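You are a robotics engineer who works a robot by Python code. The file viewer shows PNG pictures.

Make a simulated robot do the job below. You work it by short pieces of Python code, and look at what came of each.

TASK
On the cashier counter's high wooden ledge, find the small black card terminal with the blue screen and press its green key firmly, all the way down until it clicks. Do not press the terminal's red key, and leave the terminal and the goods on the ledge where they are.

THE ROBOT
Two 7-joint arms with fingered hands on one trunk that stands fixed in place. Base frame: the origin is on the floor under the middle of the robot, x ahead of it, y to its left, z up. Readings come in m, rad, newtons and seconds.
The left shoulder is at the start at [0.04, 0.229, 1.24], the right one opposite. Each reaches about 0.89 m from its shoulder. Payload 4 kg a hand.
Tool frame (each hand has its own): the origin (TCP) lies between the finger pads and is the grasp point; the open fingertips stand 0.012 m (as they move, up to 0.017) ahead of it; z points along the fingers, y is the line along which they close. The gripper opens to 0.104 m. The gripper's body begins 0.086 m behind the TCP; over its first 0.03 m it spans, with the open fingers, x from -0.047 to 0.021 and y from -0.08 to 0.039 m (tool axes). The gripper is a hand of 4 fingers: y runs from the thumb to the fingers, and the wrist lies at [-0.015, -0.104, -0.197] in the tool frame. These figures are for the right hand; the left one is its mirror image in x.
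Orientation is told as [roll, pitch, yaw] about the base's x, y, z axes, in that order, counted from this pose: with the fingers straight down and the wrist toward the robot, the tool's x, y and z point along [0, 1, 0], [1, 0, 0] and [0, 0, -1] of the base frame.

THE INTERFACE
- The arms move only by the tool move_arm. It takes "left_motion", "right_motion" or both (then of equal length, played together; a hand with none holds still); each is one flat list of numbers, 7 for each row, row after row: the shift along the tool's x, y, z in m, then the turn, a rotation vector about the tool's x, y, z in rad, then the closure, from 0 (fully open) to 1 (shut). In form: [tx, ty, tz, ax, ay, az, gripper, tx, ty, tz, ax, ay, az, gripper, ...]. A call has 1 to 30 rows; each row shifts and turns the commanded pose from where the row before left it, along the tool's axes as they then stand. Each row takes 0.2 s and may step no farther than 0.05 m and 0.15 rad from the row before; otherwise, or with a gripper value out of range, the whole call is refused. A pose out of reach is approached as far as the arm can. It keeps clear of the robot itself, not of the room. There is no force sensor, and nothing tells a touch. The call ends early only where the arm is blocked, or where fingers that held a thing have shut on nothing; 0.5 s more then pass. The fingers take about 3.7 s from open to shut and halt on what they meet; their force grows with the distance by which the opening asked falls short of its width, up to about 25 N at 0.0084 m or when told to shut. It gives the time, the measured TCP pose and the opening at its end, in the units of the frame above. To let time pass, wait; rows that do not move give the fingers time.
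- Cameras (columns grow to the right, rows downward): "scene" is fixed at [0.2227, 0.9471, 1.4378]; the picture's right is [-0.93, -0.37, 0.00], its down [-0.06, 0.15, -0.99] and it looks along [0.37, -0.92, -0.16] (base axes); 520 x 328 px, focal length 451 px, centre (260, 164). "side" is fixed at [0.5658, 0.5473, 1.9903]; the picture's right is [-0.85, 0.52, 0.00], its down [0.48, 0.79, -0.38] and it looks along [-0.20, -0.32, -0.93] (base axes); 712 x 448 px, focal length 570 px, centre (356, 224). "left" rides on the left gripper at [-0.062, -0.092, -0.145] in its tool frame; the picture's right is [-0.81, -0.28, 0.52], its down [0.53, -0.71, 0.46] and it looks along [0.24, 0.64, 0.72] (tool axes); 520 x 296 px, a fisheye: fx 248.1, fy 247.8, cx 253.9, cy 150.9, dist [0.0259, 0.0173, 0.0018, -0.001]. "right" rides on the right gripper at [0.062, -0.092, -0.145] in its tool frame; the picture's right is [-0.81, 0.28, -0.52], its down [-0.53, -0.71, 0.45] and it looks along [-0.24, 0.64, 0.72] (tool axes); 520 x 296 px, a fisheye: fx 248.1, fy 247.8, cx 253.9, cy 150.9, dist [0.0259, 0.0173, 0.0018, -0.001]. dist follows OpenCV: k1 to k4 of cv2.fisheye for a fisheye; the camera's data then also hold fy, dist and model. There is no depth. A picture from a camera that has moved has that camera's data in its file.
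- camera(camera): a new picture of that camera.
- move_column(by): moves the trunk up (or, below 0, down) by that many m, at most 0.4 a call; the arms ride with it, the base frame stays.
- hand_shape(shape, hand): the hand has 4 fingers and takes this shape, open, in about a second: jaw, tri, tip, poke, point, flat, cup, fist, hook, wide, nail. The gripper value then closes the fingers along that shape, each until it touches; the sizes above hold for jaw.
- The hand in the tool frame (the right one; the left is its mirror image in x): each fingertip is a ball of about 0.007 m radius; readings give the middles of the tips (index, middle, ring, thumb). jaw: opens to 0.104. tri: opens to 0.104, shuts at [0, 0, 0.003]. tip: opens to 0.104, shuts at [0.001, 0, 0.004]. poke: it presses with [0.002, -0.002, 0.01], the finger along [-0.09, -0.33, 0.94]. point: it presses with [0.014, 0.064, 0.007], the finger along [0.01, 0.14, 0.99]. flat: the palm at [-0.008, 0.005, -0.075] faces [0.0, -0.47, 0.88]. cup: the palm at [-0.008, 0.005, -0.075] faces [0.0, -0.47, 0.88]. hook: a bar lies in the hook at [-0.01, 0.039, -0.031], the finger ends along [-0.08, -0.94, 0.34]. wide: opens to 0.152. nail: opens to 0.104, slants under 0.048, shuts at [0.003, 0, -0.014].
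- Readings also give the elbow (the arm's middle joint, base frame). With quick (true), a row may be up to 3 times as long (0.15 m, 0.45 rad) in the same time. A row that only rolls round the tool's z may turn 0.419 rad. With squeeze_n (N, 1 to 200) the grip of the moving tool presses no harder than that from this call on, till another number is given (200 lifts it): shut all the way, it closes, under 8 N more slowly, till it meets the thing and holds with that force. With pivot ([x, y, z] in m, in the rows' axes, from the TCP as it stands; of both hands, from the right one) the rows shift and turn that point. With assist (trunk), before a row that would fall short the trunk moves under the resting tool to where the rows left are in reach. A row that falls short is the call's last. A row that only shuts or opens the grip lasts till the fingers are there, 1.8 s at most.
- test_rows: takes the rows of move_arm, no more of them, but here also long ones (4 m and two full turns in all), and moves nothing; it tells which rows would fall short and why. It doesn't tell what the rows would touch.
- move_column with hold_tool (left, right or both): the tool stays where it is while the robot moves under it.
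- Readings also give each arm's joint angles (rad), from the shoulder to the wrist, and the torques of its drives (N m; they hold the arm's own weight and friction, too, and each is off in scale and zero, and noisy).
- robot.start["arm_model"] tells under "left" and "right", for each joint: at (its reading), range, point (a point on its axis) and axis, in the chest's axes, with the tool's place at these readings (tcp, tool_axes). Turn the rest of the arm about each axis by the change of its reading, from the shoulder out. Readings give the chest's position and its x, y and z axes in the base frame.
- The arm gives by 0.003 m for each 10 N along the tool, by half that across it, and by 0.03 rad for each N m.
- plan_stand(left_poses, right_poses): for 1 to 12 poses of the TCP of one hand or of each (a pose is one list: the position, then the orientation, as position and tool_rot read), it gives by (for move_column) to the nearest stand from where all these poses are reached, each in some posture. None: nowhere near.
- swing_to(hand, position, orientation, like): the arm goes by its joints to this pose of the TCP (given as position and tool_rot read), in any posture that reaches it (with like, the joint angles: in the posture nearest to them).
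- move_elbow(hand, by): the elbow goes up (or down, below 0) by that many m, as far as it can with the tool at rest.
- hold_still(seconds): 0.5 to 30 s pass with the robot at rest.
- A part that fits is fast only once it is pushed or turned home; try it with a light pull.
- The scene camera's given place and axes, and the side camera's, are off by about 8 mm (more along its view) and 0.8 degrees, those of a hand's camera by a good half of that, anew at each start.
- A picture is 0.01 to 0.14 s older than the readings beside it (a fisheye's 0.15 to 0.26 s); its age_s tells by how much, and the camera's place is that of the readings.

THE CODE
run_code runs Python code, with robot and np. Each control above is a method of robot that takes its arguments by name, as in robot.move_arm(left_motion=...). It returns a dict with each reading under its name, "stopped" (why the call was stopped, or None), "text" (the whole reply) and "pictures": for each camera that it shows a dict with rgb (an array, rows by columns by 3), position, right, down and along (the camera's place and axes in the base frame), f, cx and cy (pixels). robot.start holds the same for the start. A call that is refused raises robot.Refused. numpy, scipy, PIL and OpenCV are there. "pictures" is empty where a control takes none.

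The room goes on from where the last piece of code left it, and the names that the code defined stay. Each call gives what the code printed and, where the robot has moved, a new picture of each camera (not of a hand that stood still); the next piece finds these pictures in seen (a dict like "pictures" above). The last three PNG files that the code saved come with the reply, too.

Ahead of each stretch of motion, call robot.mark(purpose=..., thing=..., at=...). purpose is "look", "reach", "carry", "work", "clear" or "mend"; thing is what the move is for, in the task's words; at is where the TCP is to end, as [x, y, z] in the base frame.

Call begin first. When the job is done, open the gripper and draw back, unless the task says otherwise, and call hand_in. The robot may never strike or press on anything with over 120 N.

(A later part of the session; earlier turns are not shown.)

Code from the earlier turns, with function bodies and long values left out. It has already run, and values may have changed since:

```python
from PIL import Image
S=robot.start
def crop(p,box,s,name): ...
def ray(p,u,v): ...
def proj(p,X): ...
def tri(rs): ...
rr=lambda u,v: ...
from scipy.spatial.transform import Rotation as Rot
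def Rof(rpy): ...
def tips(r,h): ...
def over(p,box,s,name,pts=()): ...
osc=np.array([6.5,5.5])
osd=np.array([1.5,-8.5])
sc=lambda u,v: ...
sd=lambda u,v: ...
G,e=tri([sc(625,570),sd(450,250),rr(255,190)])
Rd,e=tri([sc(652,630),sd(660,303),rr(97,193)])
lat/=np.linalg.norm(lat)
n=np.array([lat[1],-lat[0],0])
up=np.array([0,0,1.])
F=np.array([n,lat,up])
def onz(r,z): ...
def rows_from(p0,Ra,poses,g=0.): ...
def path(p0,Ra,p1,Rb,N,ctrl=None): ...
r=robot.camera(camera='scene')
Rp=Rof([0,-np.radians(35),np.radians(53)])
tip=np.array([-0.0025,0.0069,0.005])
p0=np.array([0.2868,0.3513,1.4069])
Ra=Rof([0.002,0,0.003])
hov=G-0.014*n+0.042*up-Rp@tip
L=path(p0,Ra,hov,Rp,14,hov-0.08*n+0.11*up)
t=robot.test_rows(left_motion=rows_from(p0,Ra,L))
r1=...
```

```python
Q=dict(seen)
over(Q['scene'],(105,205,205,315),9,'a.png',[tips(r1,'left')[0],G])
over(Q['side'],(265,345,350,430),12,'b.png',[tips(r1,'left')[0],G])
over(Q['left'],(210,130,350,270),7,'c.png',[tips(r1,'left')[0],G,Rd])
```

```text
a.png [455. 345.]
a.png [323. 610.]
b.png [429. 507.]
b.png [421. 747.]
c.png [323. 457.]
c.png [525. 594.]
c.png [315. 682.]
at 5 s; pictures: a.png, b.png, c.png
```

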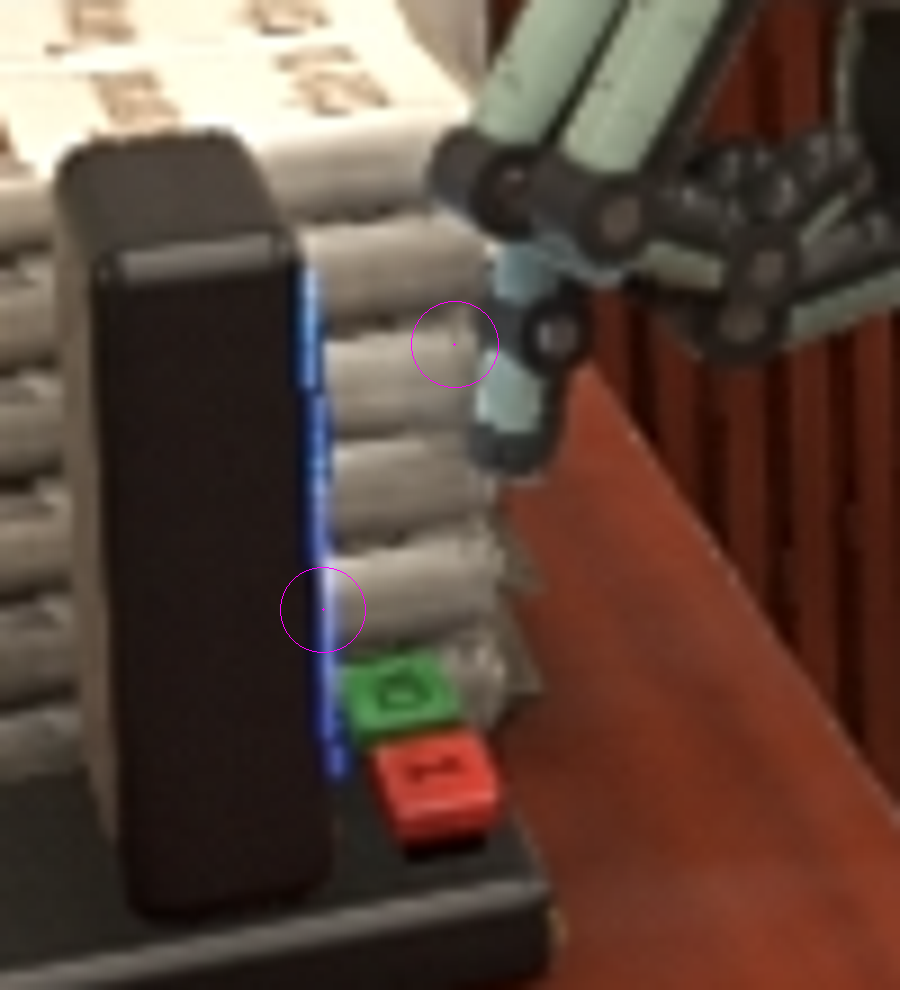

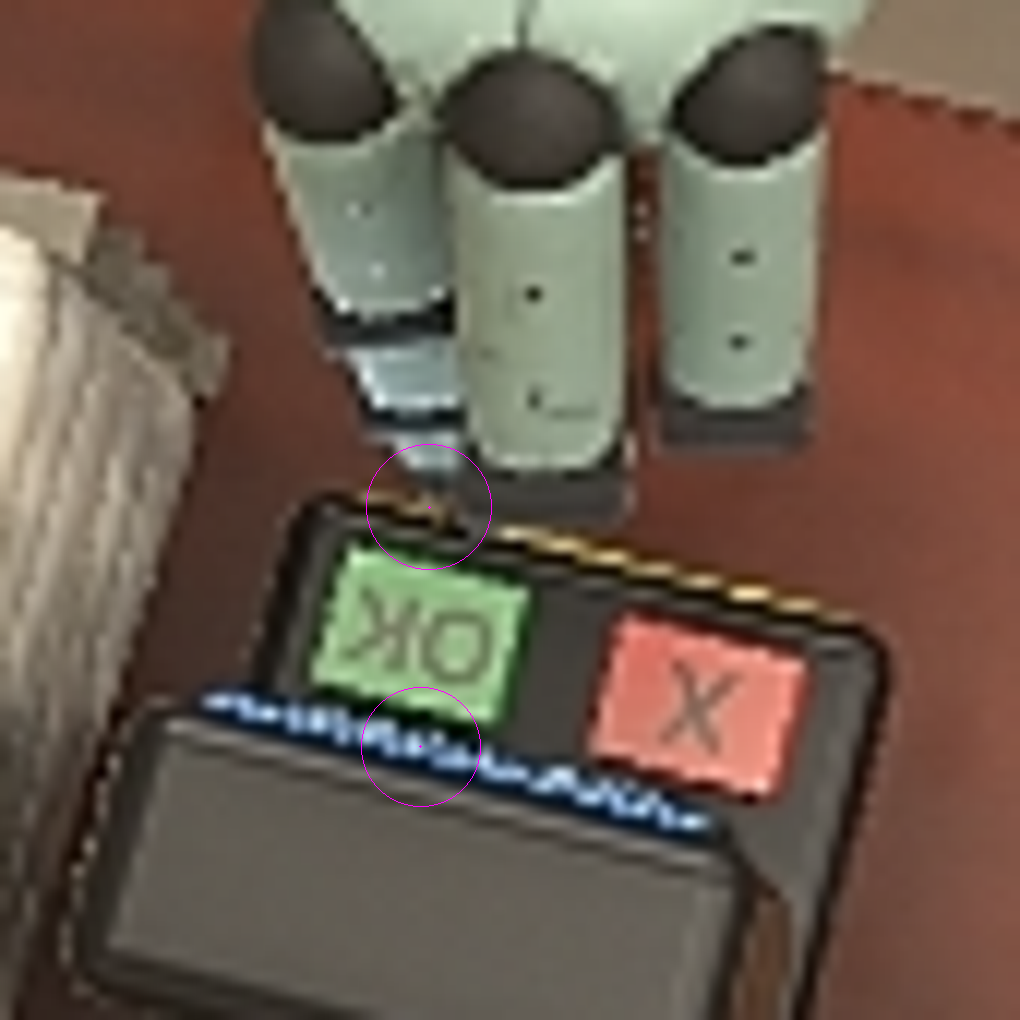

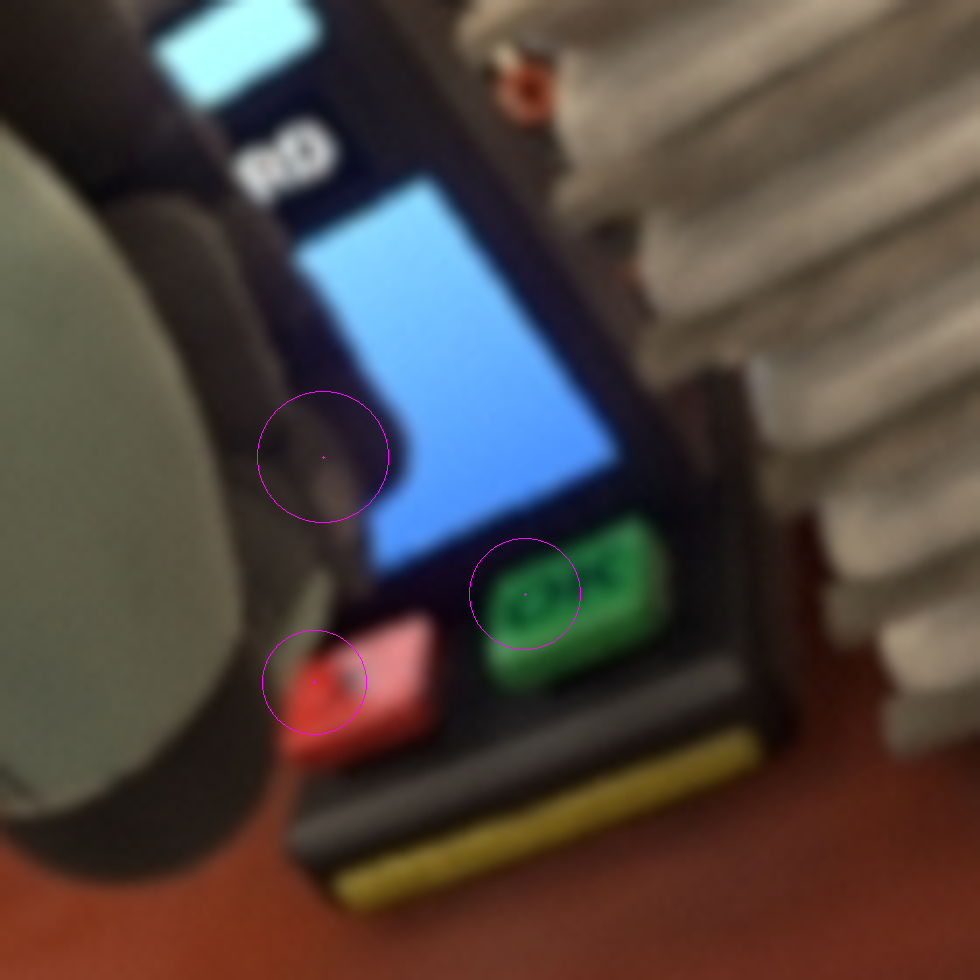

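```python
sc2=lambda u,v:ray(Q['scene'],105+u/9-osc[0],205+v/9-osc[1])
sd2=lambda u,v:ray(Q['side'],265+u/12-osd[0],345+v/12-osd[1])
Tp,e=tri([sc2(515,430),sd2(440,438)]);print(Tp,e,tips(r1,'left')[0])
Gk,e=tri([sc2(400,688),sd2(420,633)]);print(Gk,e,F@(Gk-Tp))
Kn,e=tri([sc2(455,185),sd2(545,525)]);print('knuckle',F@(Kn-Tp),e)
Sc,e=tri([sc2(305,275),sd2(710,820)]);print('screen top',F@(Sc-Gk),e)
Gn=tips(r1,'left')[0]+Gk-Tp;print('G',Gn,(proj(Q['left'],Gn)-[210,130])*7)
# screen bottom, near edge
o,d=sc2(340,775); s=((Sc-o)@lat)/(d@lat); print('screen bottom',F@(o+s*d-Gk))
o,d=ray(Q['left'],210+(565-20)/7,130+(585+2)/7); s=((Gn-o)@n)/(d@n);print('hand cam',F@(o+s*d-Gn))
```

```text
[0.5851 0.4406 1.2235] [np.float64(0.0015), np.float64(0.0015)] [0.5839 0.4397 1.2295]
[0.5989 0.4528 1.1839] [np.float64(0.001), np.float64(0.001)] [ 0.0184 -0.0012 -0.0396]
knuckle [0.0099 0.0178 0.0453] [np.float64(0.0009), np.float64(0.0009)]
screen top [0.0156 0.0421 0.0808] [np.float64(0.0001), np.float64(0.0001)]
G [0.5977 0.452  1.1899] [542.8203 604.9699]
screen bottom [0.0138 0.0421 0.0056]
hand cam [-0.     -0.0017  0.0023]
at 5 s; pictures: none, as the robot has not moved
```

```python
tip=np.array(r1['left_fingertips'][0])
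p0=np.array(r1['left_position']);Ra=Rof(r1['left_tool_rot'])
Rp=Rof([0,-np.radians(38),np.radians(53)])
aim=Gn-0.0015*n-0.0005*lat
p1=aim+0.013*up-Rp@tip
robot.mark(purpose="reach",thing="green key of the card terminal",at=[float(x) for x in p1])
r2=robot.move_arm(left_motion=rows_from(p0,Ra,path(p0,Ra,p1,Rp,5,p1+0.012*up-0.003*n)));print(r2['text']);print(p1,F@(tips(r2,'left')[0]-Gn))
def look(r):
    Q={k:robot.camera(camera=k)['pictures'][k] for k in ('scene','side','left')}
    over(Q['scene'],(105,215,205,325),9,'a.png')
    over(Q['side'],(265,345,350,430),12,'b.png')
    over(Q['left'],(190,120,330,260),7,'c.png')
    return Q
Q2=look(r2)
```

```text
t: 7.3
left_position: [0.5929, 0.449, 1.2056]
left_tool_rot: [0.007, -0.664, 0.917]
left_opening: 0.0
left_shape: poke
left_fingertips: [[-0.002, 0.0014, 0.0027], [0.0076, -0.0035, -0.0472], [0.0254, -0.0076, -0.0552], [-0.0059, -0.0029, -0.0415]]
left_joint angles: [-0.628, 2.32, 0.522, 1.99, 0.742, -1.539, 2.016]
left_joint torques: [14.82, 8.21, 7.56, -4.31, -0.91, -0.5, -0.07]
left_elbow: [0.2091, 0.4722, 1.4212]
right_position: [0.4534, 0.0309, 1.3571]
right_tool_rot: [-0.002, -0.002, -0.002]
right_opening: 0.1038
right_shape: jaw
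right_fingertips: [[0.0059, 0.0571, 0.0033], [-0.0115, 0.0587, 0.0043], [-0.0282, 0.0595, -0.0003], [0.0001, -0.0589, 0.0028]]
right_joint angles: [2.346, 0.26, -1.491, 1.644, -1.45, 1.674, -1.747]
right_joint torques: [15.04, 2.28, 5.12, -4.85, -0.65, -0.24, 0.01]
right_elbow: [0.2821, -0.2876, 1.4774]
left joints allow a turn about the tool's z of: [1.396, -1.396]
trunk travel left (down, up): [-0.445, 0.062]
chest position: [0.016, 0.0006, 1.2383]
chest axes: [[0.9999, 0.0001, -0.0134], [-0.0001, 1.0, -0.0001], [0.0134, 0.0001, 0.9999]]
[0.5938 0.4495 1.2041] [-0.0025 -0.0003  0.0144]
at 7 s; pictures: scene, left, side, a.png, b.png, c.png
```

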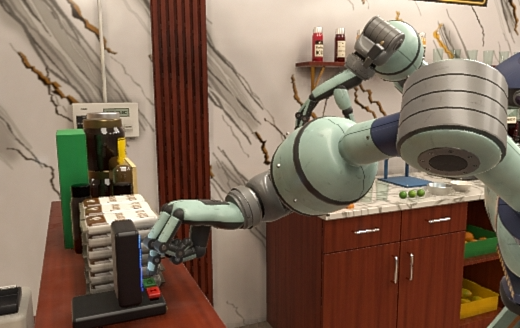

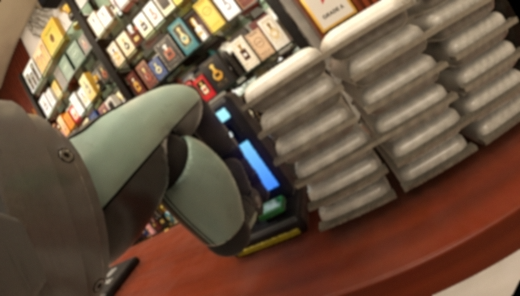

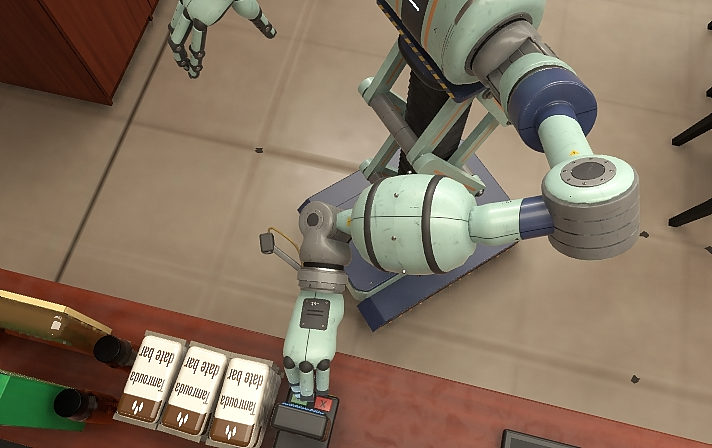

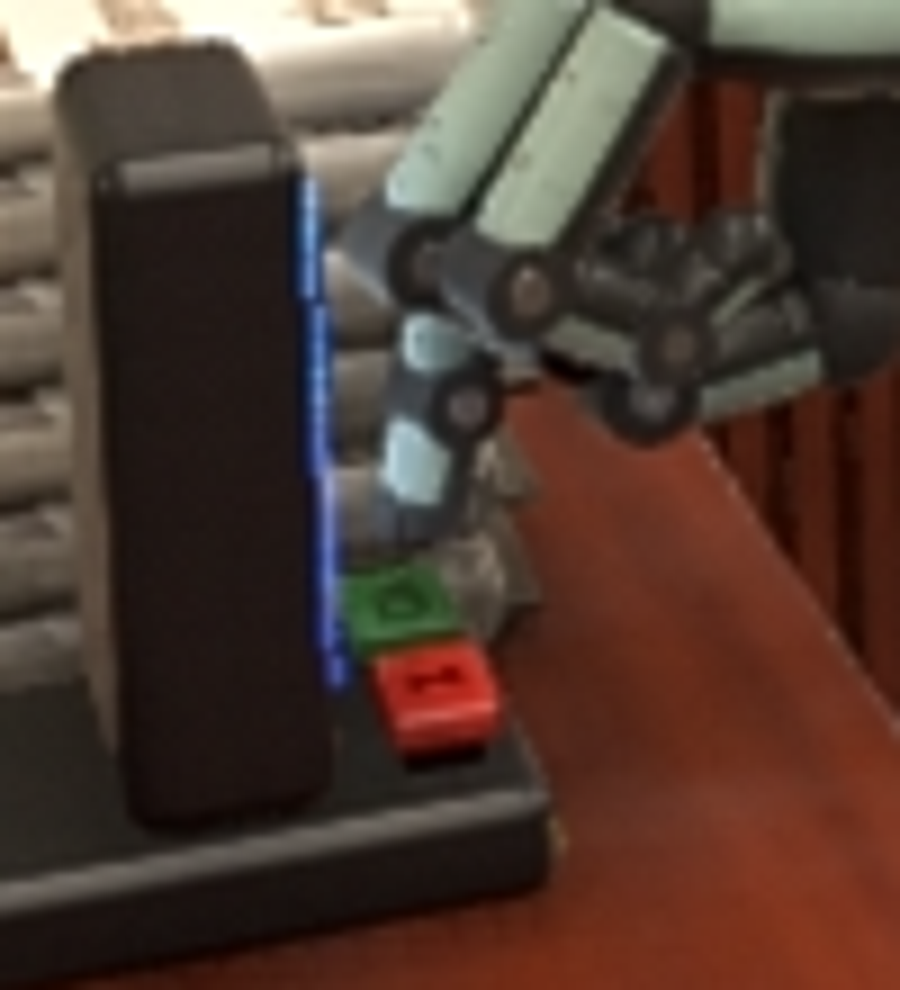

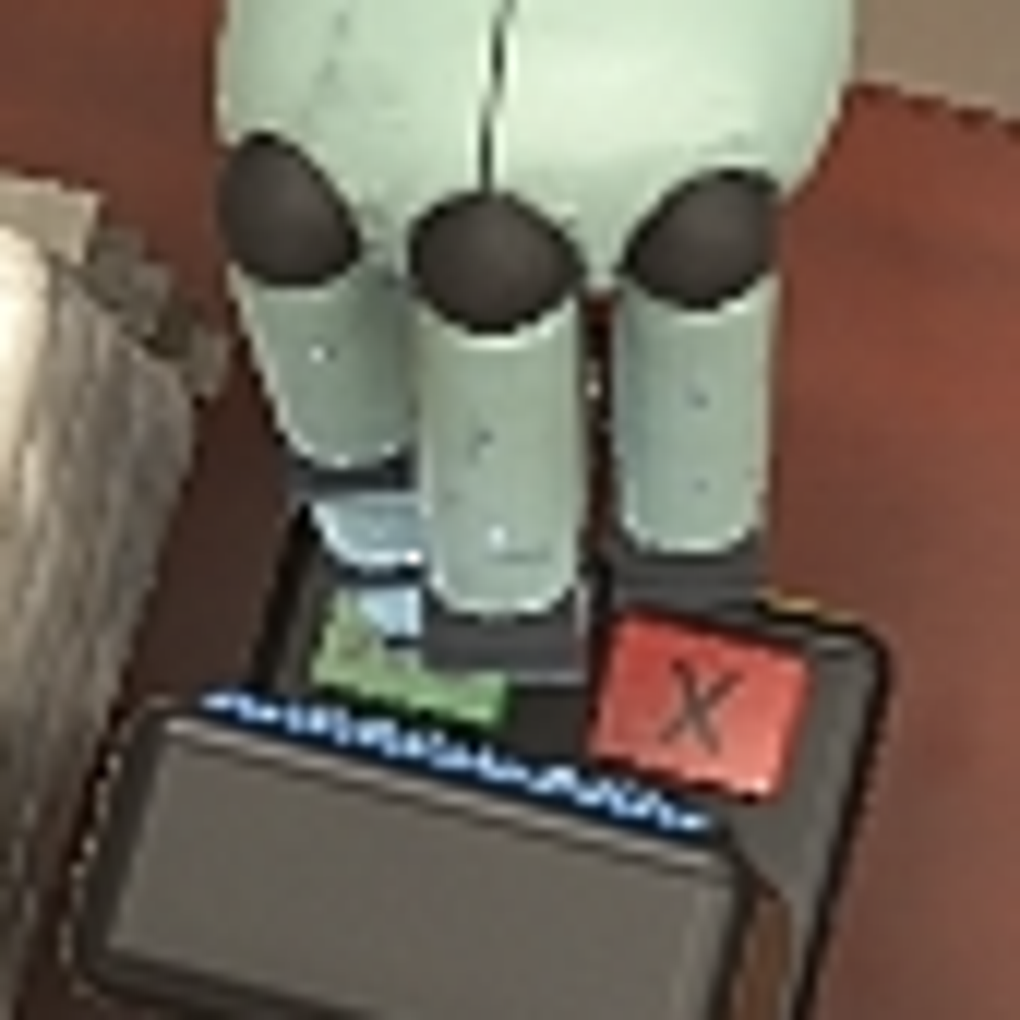

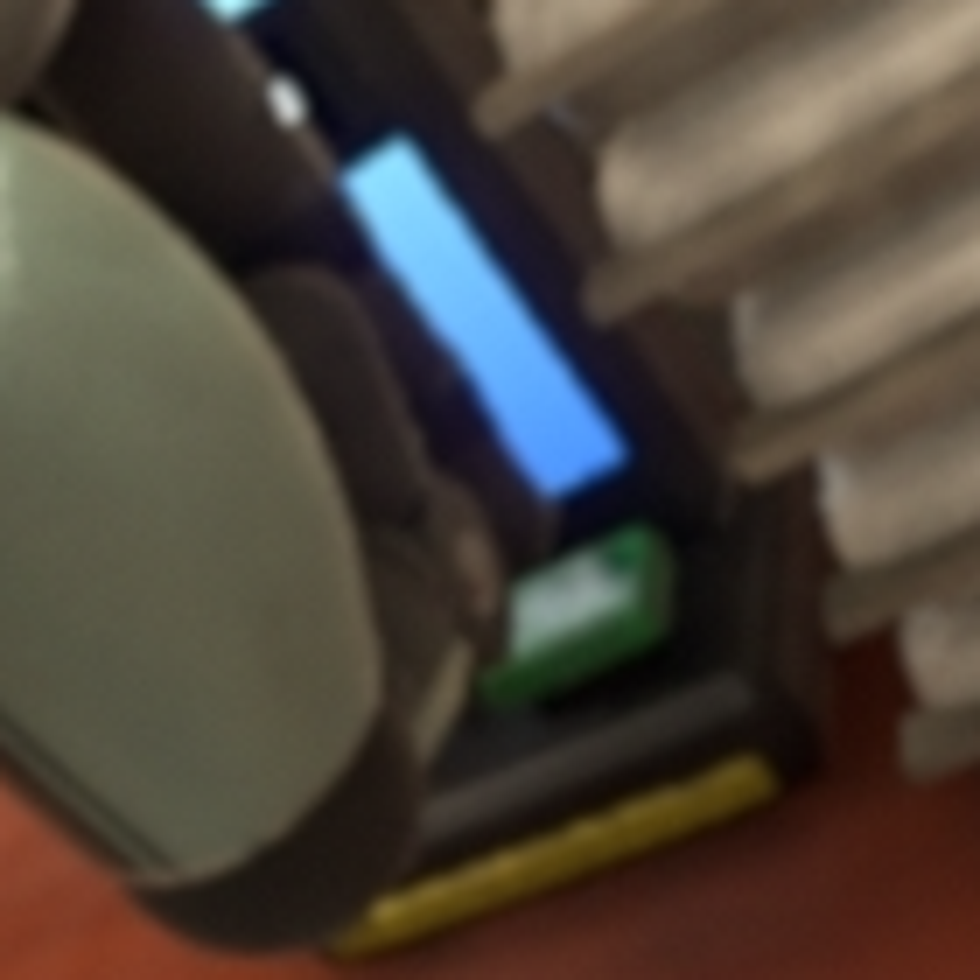

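```python
def down(ds):
    out=[]
    for d in ds: out+=[float(x) for x in Rp.T@(-d*up)]+[0,0,0,0]
    return out
robot.mark(purpose="work",thing="green key of the card terminal",at=[float(x) for x in p1-0.014*up])
r3=robot.move_arm(left_motion=down([0.003,0.003,0.002,0.002,0.002,0.002]));print(r3['text']);print(p1-0.014*up,F@(tips(r3,'left')[0]-Gn))
def jac(r,h='left'):
    m=S['arm_model'][h]; q=np.array(r[h+'_joint angles'])-m['at']
    pts=np.array(m['point']+[m['tcp']]); ax=np.array(m['axis'])
    for i in range(7):
        R=Rot.from_rotvec(ax[i]*q[i]).as_matrix()
        pts[i+1:]=(pts[i+1:]-pts[i])@R.T+pts[i]; ax[i+1:]=ax[i+1:]@R.T
    return np.cross(ax,pts[7]-pts[:7])
def force(r,r0):
    dt=np.array(r['left_joint torques'])-r0['left_joint torques']
    return F@np.linalg.lstsq(jac(r),dt,rcond=None)[0]
print('force',force(r3,r2))
Q3=look(r3)
```

```text
t: 8.9
left_position: [0.5926, 0.4491, 1.1931]
left_tool_rot: [0.007, -0.664, 0.917]
left_opening: 0.0
left_shape: poke
left_fingertips: [[-0.002, 0.0014, 0.0027], [0.0076, -0.0035, -0.0472], [0.0254, -0.0076, -0.0552], [-0.0059, -0.0029, -0.0415]]
left_joint angles: [-0.654, 2.32, 0.517, 1.993, 0.723, -1.541, 2.044]
left_joint torques: [13.22, 7.77, 7.24, -3.56, -0.35, -0.33, -0.06]
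left_elbow: [0.2102, 0.4719, 1.4186]
right_position: [0.4534, 0.0307, 1.3571]
right_tool_rot: [-0.002, -0.002, -0.002]
right_opening: 0.1038
right_shape: jaw
right_fingertips: [[0.0059, 0.0571, 0.0033], [-0.0115, 0.0587, 0.0043], [-0.0282, 0.0595, -0.0003], [0.0001, -0.0589, 0.0028]]
right_joint angles: [2.346, 0.26, -1.491, 1.644, -1.452, 1.674, -1.747]
right_joint torques: [14.99, 2.33, 5.27, -4.59, -0.61, -0.21, 0.07]
right_elbow: [0.2821, -0.2876, 1.4774]
left joints allow a turn about the tool's z of: [1.396, -1.396]
trunk travel left (down, up): [-0.445, 0.062]
chest position: [0.0159, 0.0005, 1.2383]
chest axes: [[0.9999, 0.0, -0.0134], [0.0, 1.0, 0.0], [0.0134, 0.0, 0.9999]]
[0.5938 0.4495 1.1901] [-0.0026  0.      0.0019]
force [-0.5655 -0.4241 -2.6885]
at 9 s; pictures: scene, left, side, a.png, b.png, c.png
```

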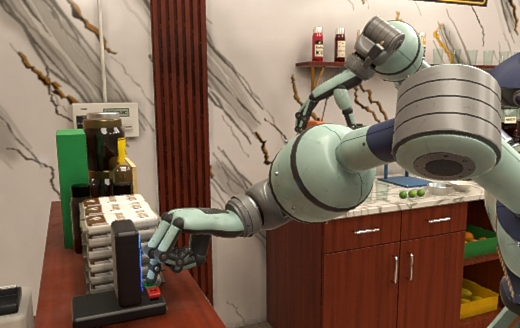

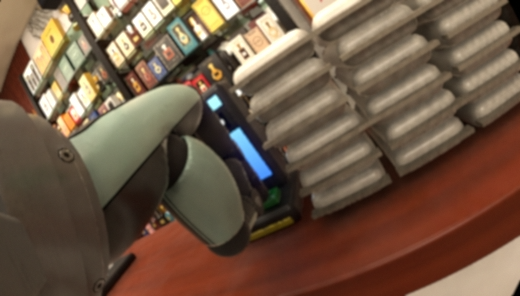

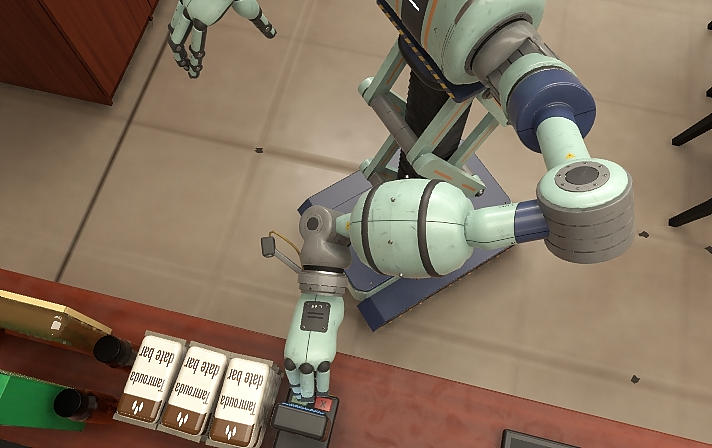

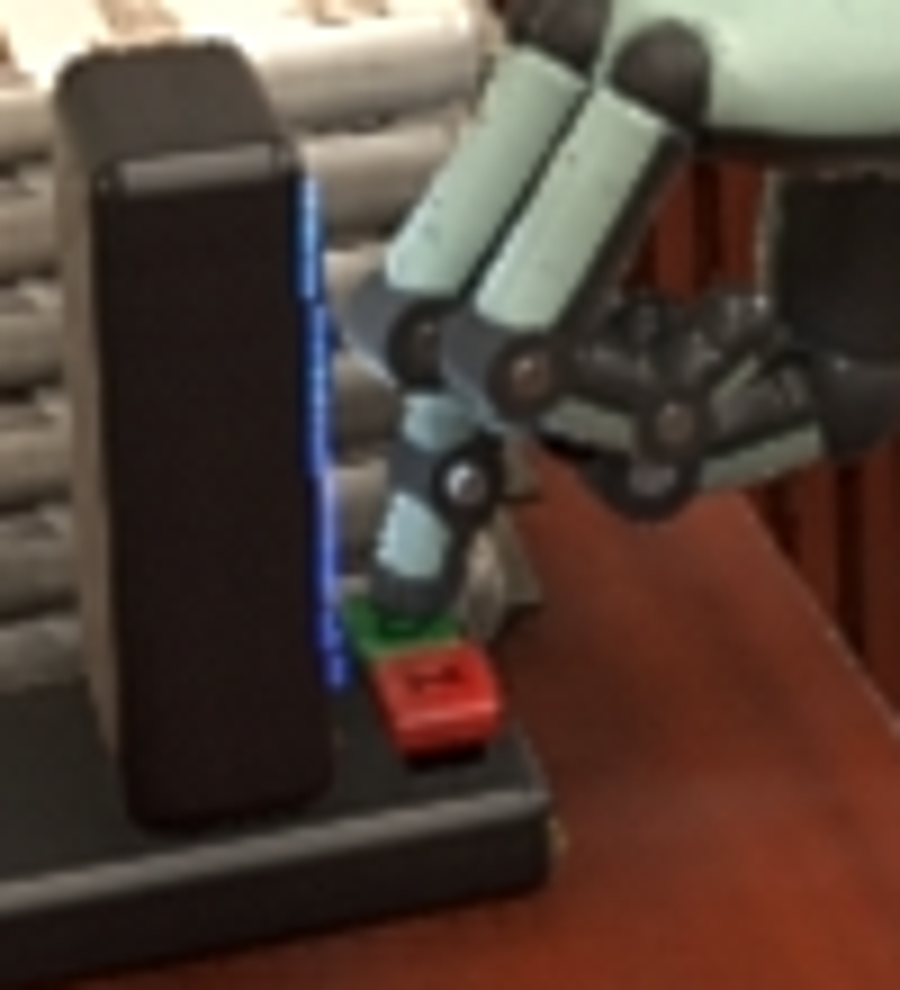

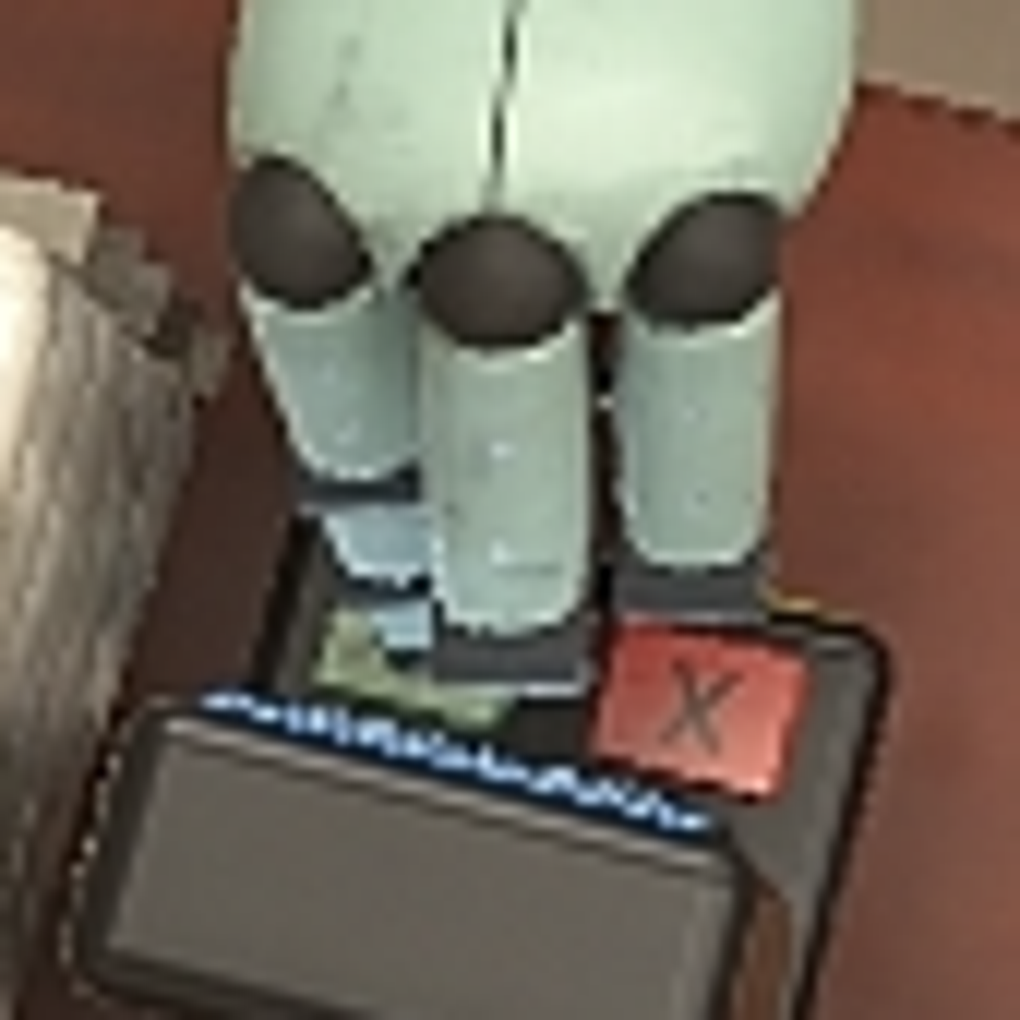

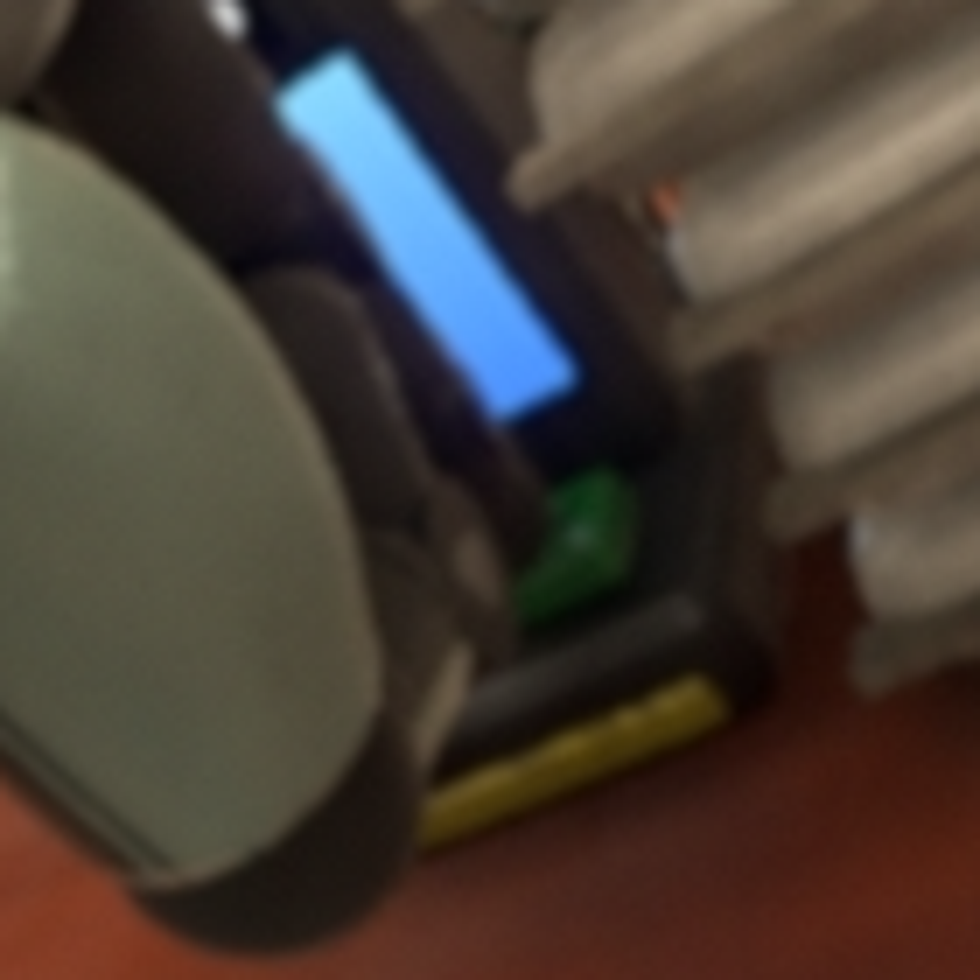

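```python
robot.mark(purpose="work",thing="green key of the card terminal",at=[float(x) for x in p1-0.018*up])
r4=robot.move_arm(left_motion=down([0.002,0.002]));print(r4['text']);print(p1-0.018*up,F@(tips(r4,'left')[0]-Gn))
print('force',force(r4,r2))
Q4=look(r4)
```

```text
t: 9.8
left_position: [0.5932, 0.4492, 1.1903]
left_tool_rot: [0.005, -0.666, 0.918]
left_opening: 0.0
left_shape: poke
left_fingertips: [[-0.002, 0.0024, 0.0032], [0.0076, -0.0035, -0.0472], [0.0254, -0.0076, -0.0552], [-0.0059, -0.0029, -0.0415]]
left_joint angles: [-0.66, 2.318, 0.513, 1.997, 0.712, -1.541, 2.051]
left_joint torques: [11.06, 6.32, 5.53, -2.97, 0.51, -0.12, -0.2]
left_elbow: [0.2129, 0.4713, 1.4169]
right_position: [0.4522, 0.0287, 1.3576]
right_tool_rot: [-0.001, -0.002, -0.002]
right_opening: 0.1038
right_shape: jaw
right_fingertips: [[0.0059, 0.0571, 0.0033], [-0.0115, 0.0587, 0.0043], [-0.0282, 0.0595, -0.0003], [0.0001, -0.0589, 0.0028]]
right_joint angles: [2.344, 0.26, -1.491, 1.644, -1.452, 1.674, -1.747]
right_joint torques: [14.92, 2.5, 5.07, -4.55, -0.59, -0.22, 0.11]
right_elbow: [0.2821, -0.2876, 1.4774]
left joints allow a turn about the tool's z of: [1.396, -1.396]
trunk travel left (down, up): [-0.445, 0.062]
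chest position: [0.0163, -0.0004, 1.2388]
chest axes: [[0.9999, 0.0, -0.0129], [0.0, 1.0, 0.0006], [0.0129, -0.0006, 0.9999]]
[0.5938 0.4495 1.1861] [-0.0011 -0.0002 -0.0006]
force [-0.0042  1.0921 -6.784 ]
at 10 s; pictures: scene, side, a.png, b.png, c.png
```

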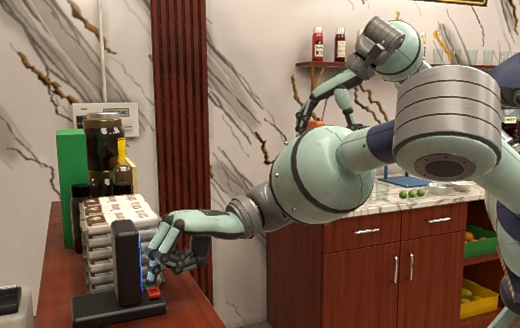

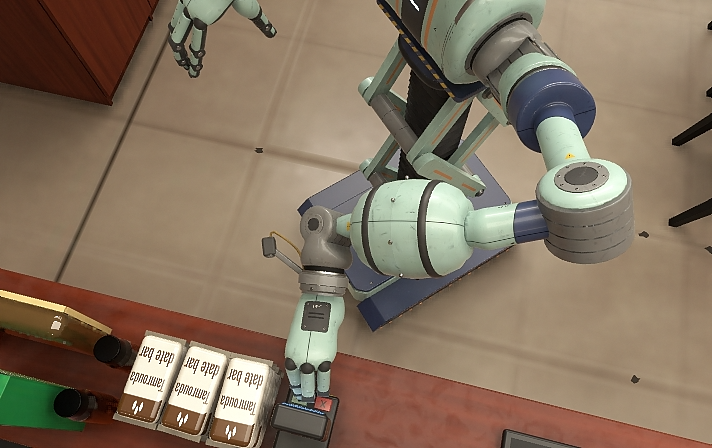

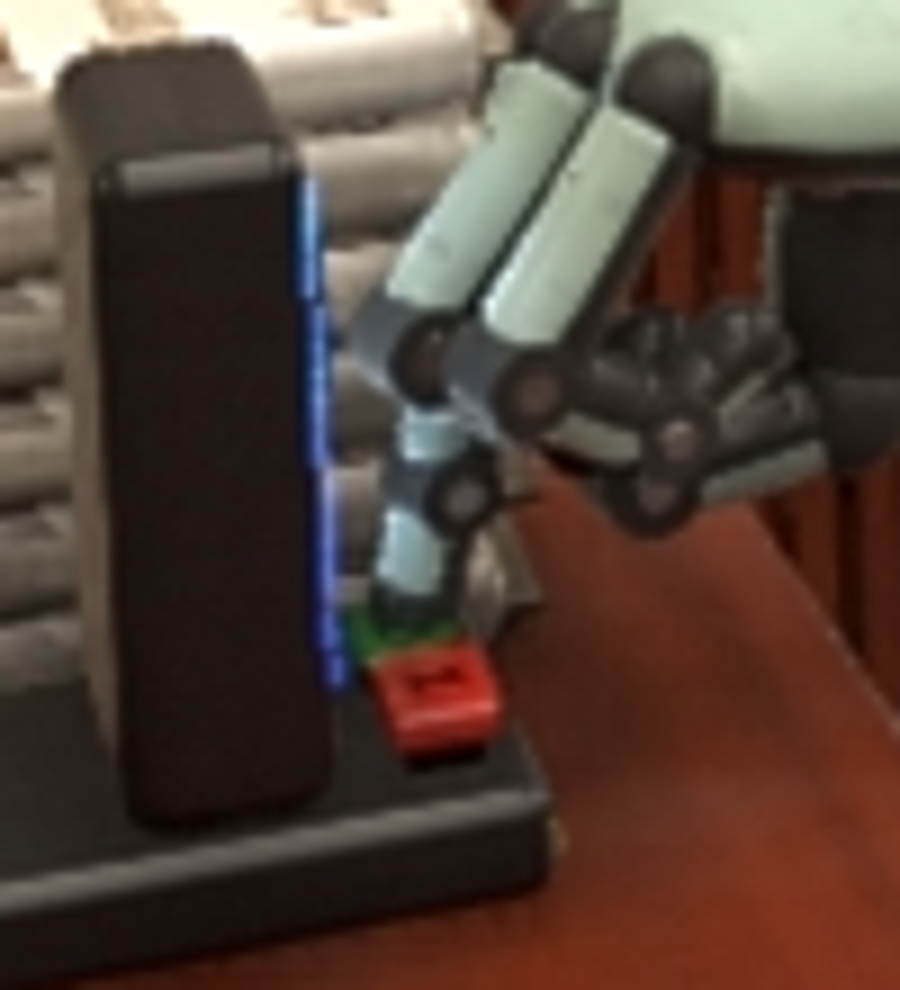

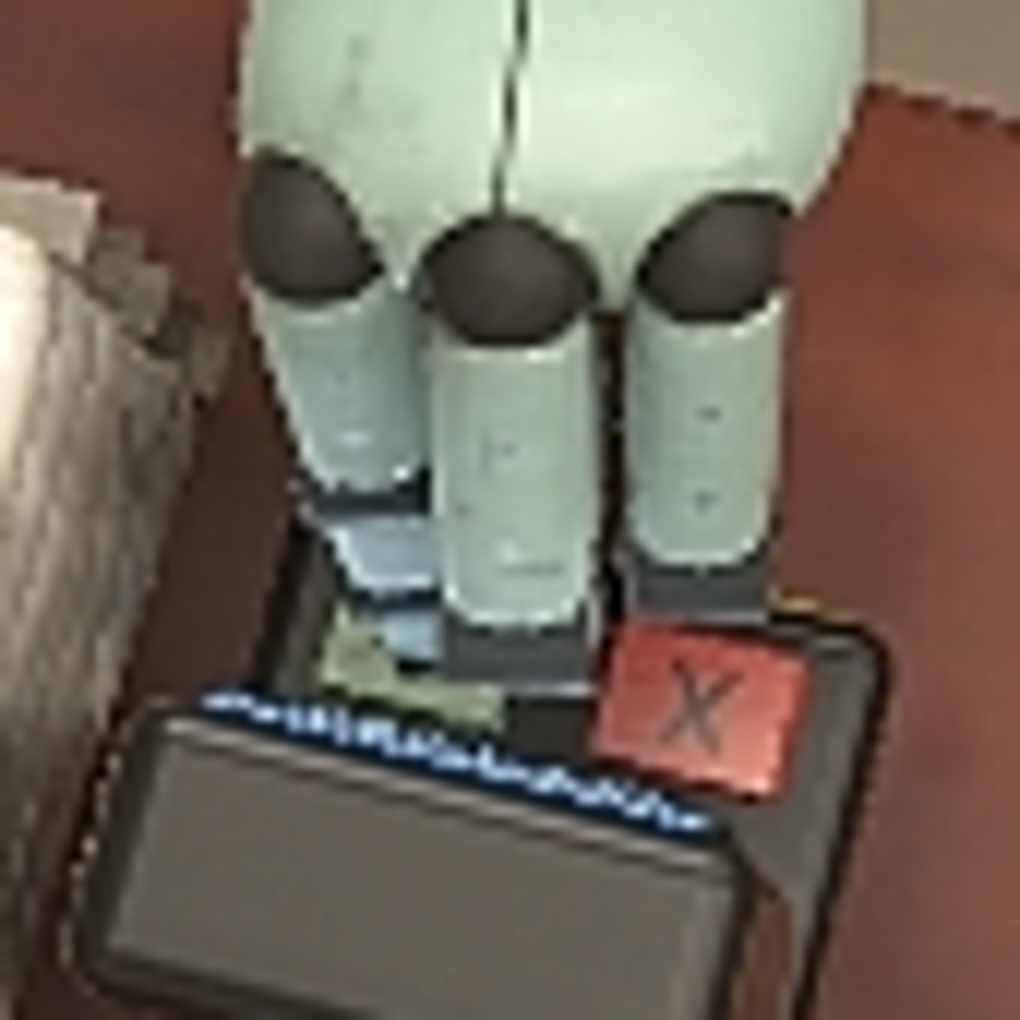

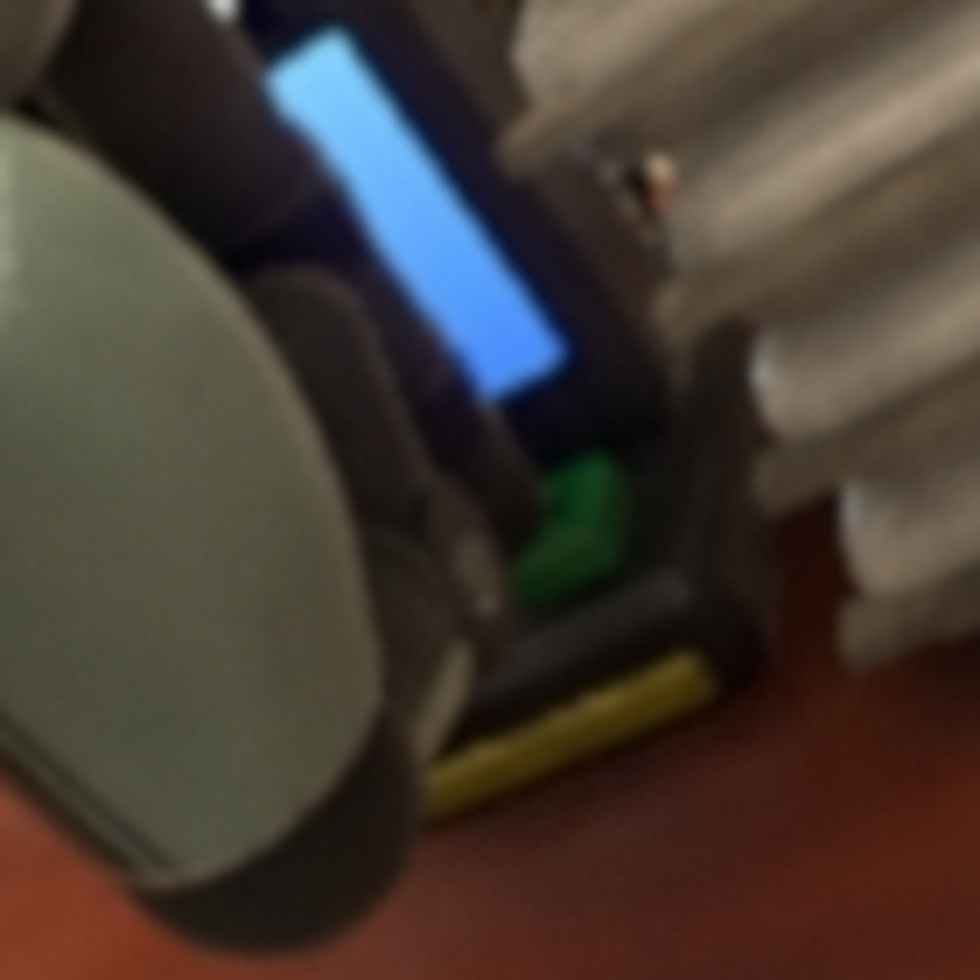

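```python
robot.mark(purpose="work",thing="green key of the card terminal",at=[float(x) for x in p1-0.021*up])
r5=robot.move_arm(left_motion=down([0.0015,0.0015]));print(r5['text']);print(p1-0.021*up,F@(tips(r5,'left')[0]-Gn))
print('force',force(r5,r2))
Q5=look(r5)
ims=[Image.fromarray(np.asarray(q['scene']['rgb']).astype(np.uint8)).crop((138,268,164,304)).resize((26*14,36*14),Image.BICUBIC) for q in (Q2,Q3,Q4,Q5)]
Image.fromarray(np.hstack(ims)).save('b.png')
for q in (Q2,Q3,Q4,Q5):
    a=np.asarray(q['scene']['rgb']).astype(float)[275:292,144:146]; print(np.round((a[...,1]-a[...,0]).mean(1)))
```

```text
t: 10.7
left_position: [0.5913, 0.4485, 1.1904]
left_tool_rot: [0.002, -0.671, 0.92]
left_opening: 0.0
left_shape: poke
left_fingertips: [[-0.002, 0.0015, 0.0027], [0.0076, -0.0035, -0.0472], [0.0254, -0.0076, -0.0552], [-0.0059, -0.0029, -0.0415]]
left_joint angles: [-0.661, 2.318, 0.513, 1.998, 0.709, -1.545, 2.056]
left_joint torques: [9.4, 5.44, 4.32, -1.81, 1.13, 0.28, -0.23]
left_elbow: [0.2074, 0.4717, 1.4166]
right_position: [0.4518, 0.0286, 1.3577]
right_tool_rot: [-0.001, -0.002, -0.002]
right_opening: 0.1038
right_shape: jaw
right_fingertips: [[0.0059, 0.0571, 0.0033], [-0.0115, 0.0587, 0.0043], [-0.0282, 0.0595, -0.0003], [0.0001, -0.0589, 0.0028]]
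right_joint angles: [2.344, 0.26, -1.491, 1.644, -1.452, 1.674, -1.747]
right_joint torques: [14.83, 2.53, 5.56, -4.68, -0.63, -0.25, 0.02]
right_elbow: [0.2821, -0.2876, 1.4774]
left joints allow a turn about the tool's z of: [1.396, -1.396]
trunk travel left (down, up): [-0.445, 0.062]
chest position: [0.0159, -0.0005, 1.2388]
chest axes: [[0.9999, 0.0, -0.0126], [0.0, 1.0, 0.0006], [0.0126, -0.0006, 0.9999]]
[0.5938 0.4495 1.1831] [-0.0039  0.0005 -0.0007]
force [ -1.2896   1.9632 -10.0551]
[ -6.  -6.  -0.  12.  28.  38.  40.  40.  39.  38.  34.  26.  15.   2.
  -8. -11. -11.]
[-5. -4. -6. -6. -4.  2. 15. 28. 34. 35. 33. 28. 19.  8. -2. -8. -9.]
[ -5.  -4.  -3.  -5.  -4.  -3.   3.  12.  22.  28.  33.  34.  27.  14.
   0.  -8. -10.]
[-6. -6. -6. -6. -4. -2.  4. 18. 29. 35. 34. 32. 26. 17.  7. -1. -5.]
at 11 s; pictures: scene, side, a.png, c.png, b.png
```

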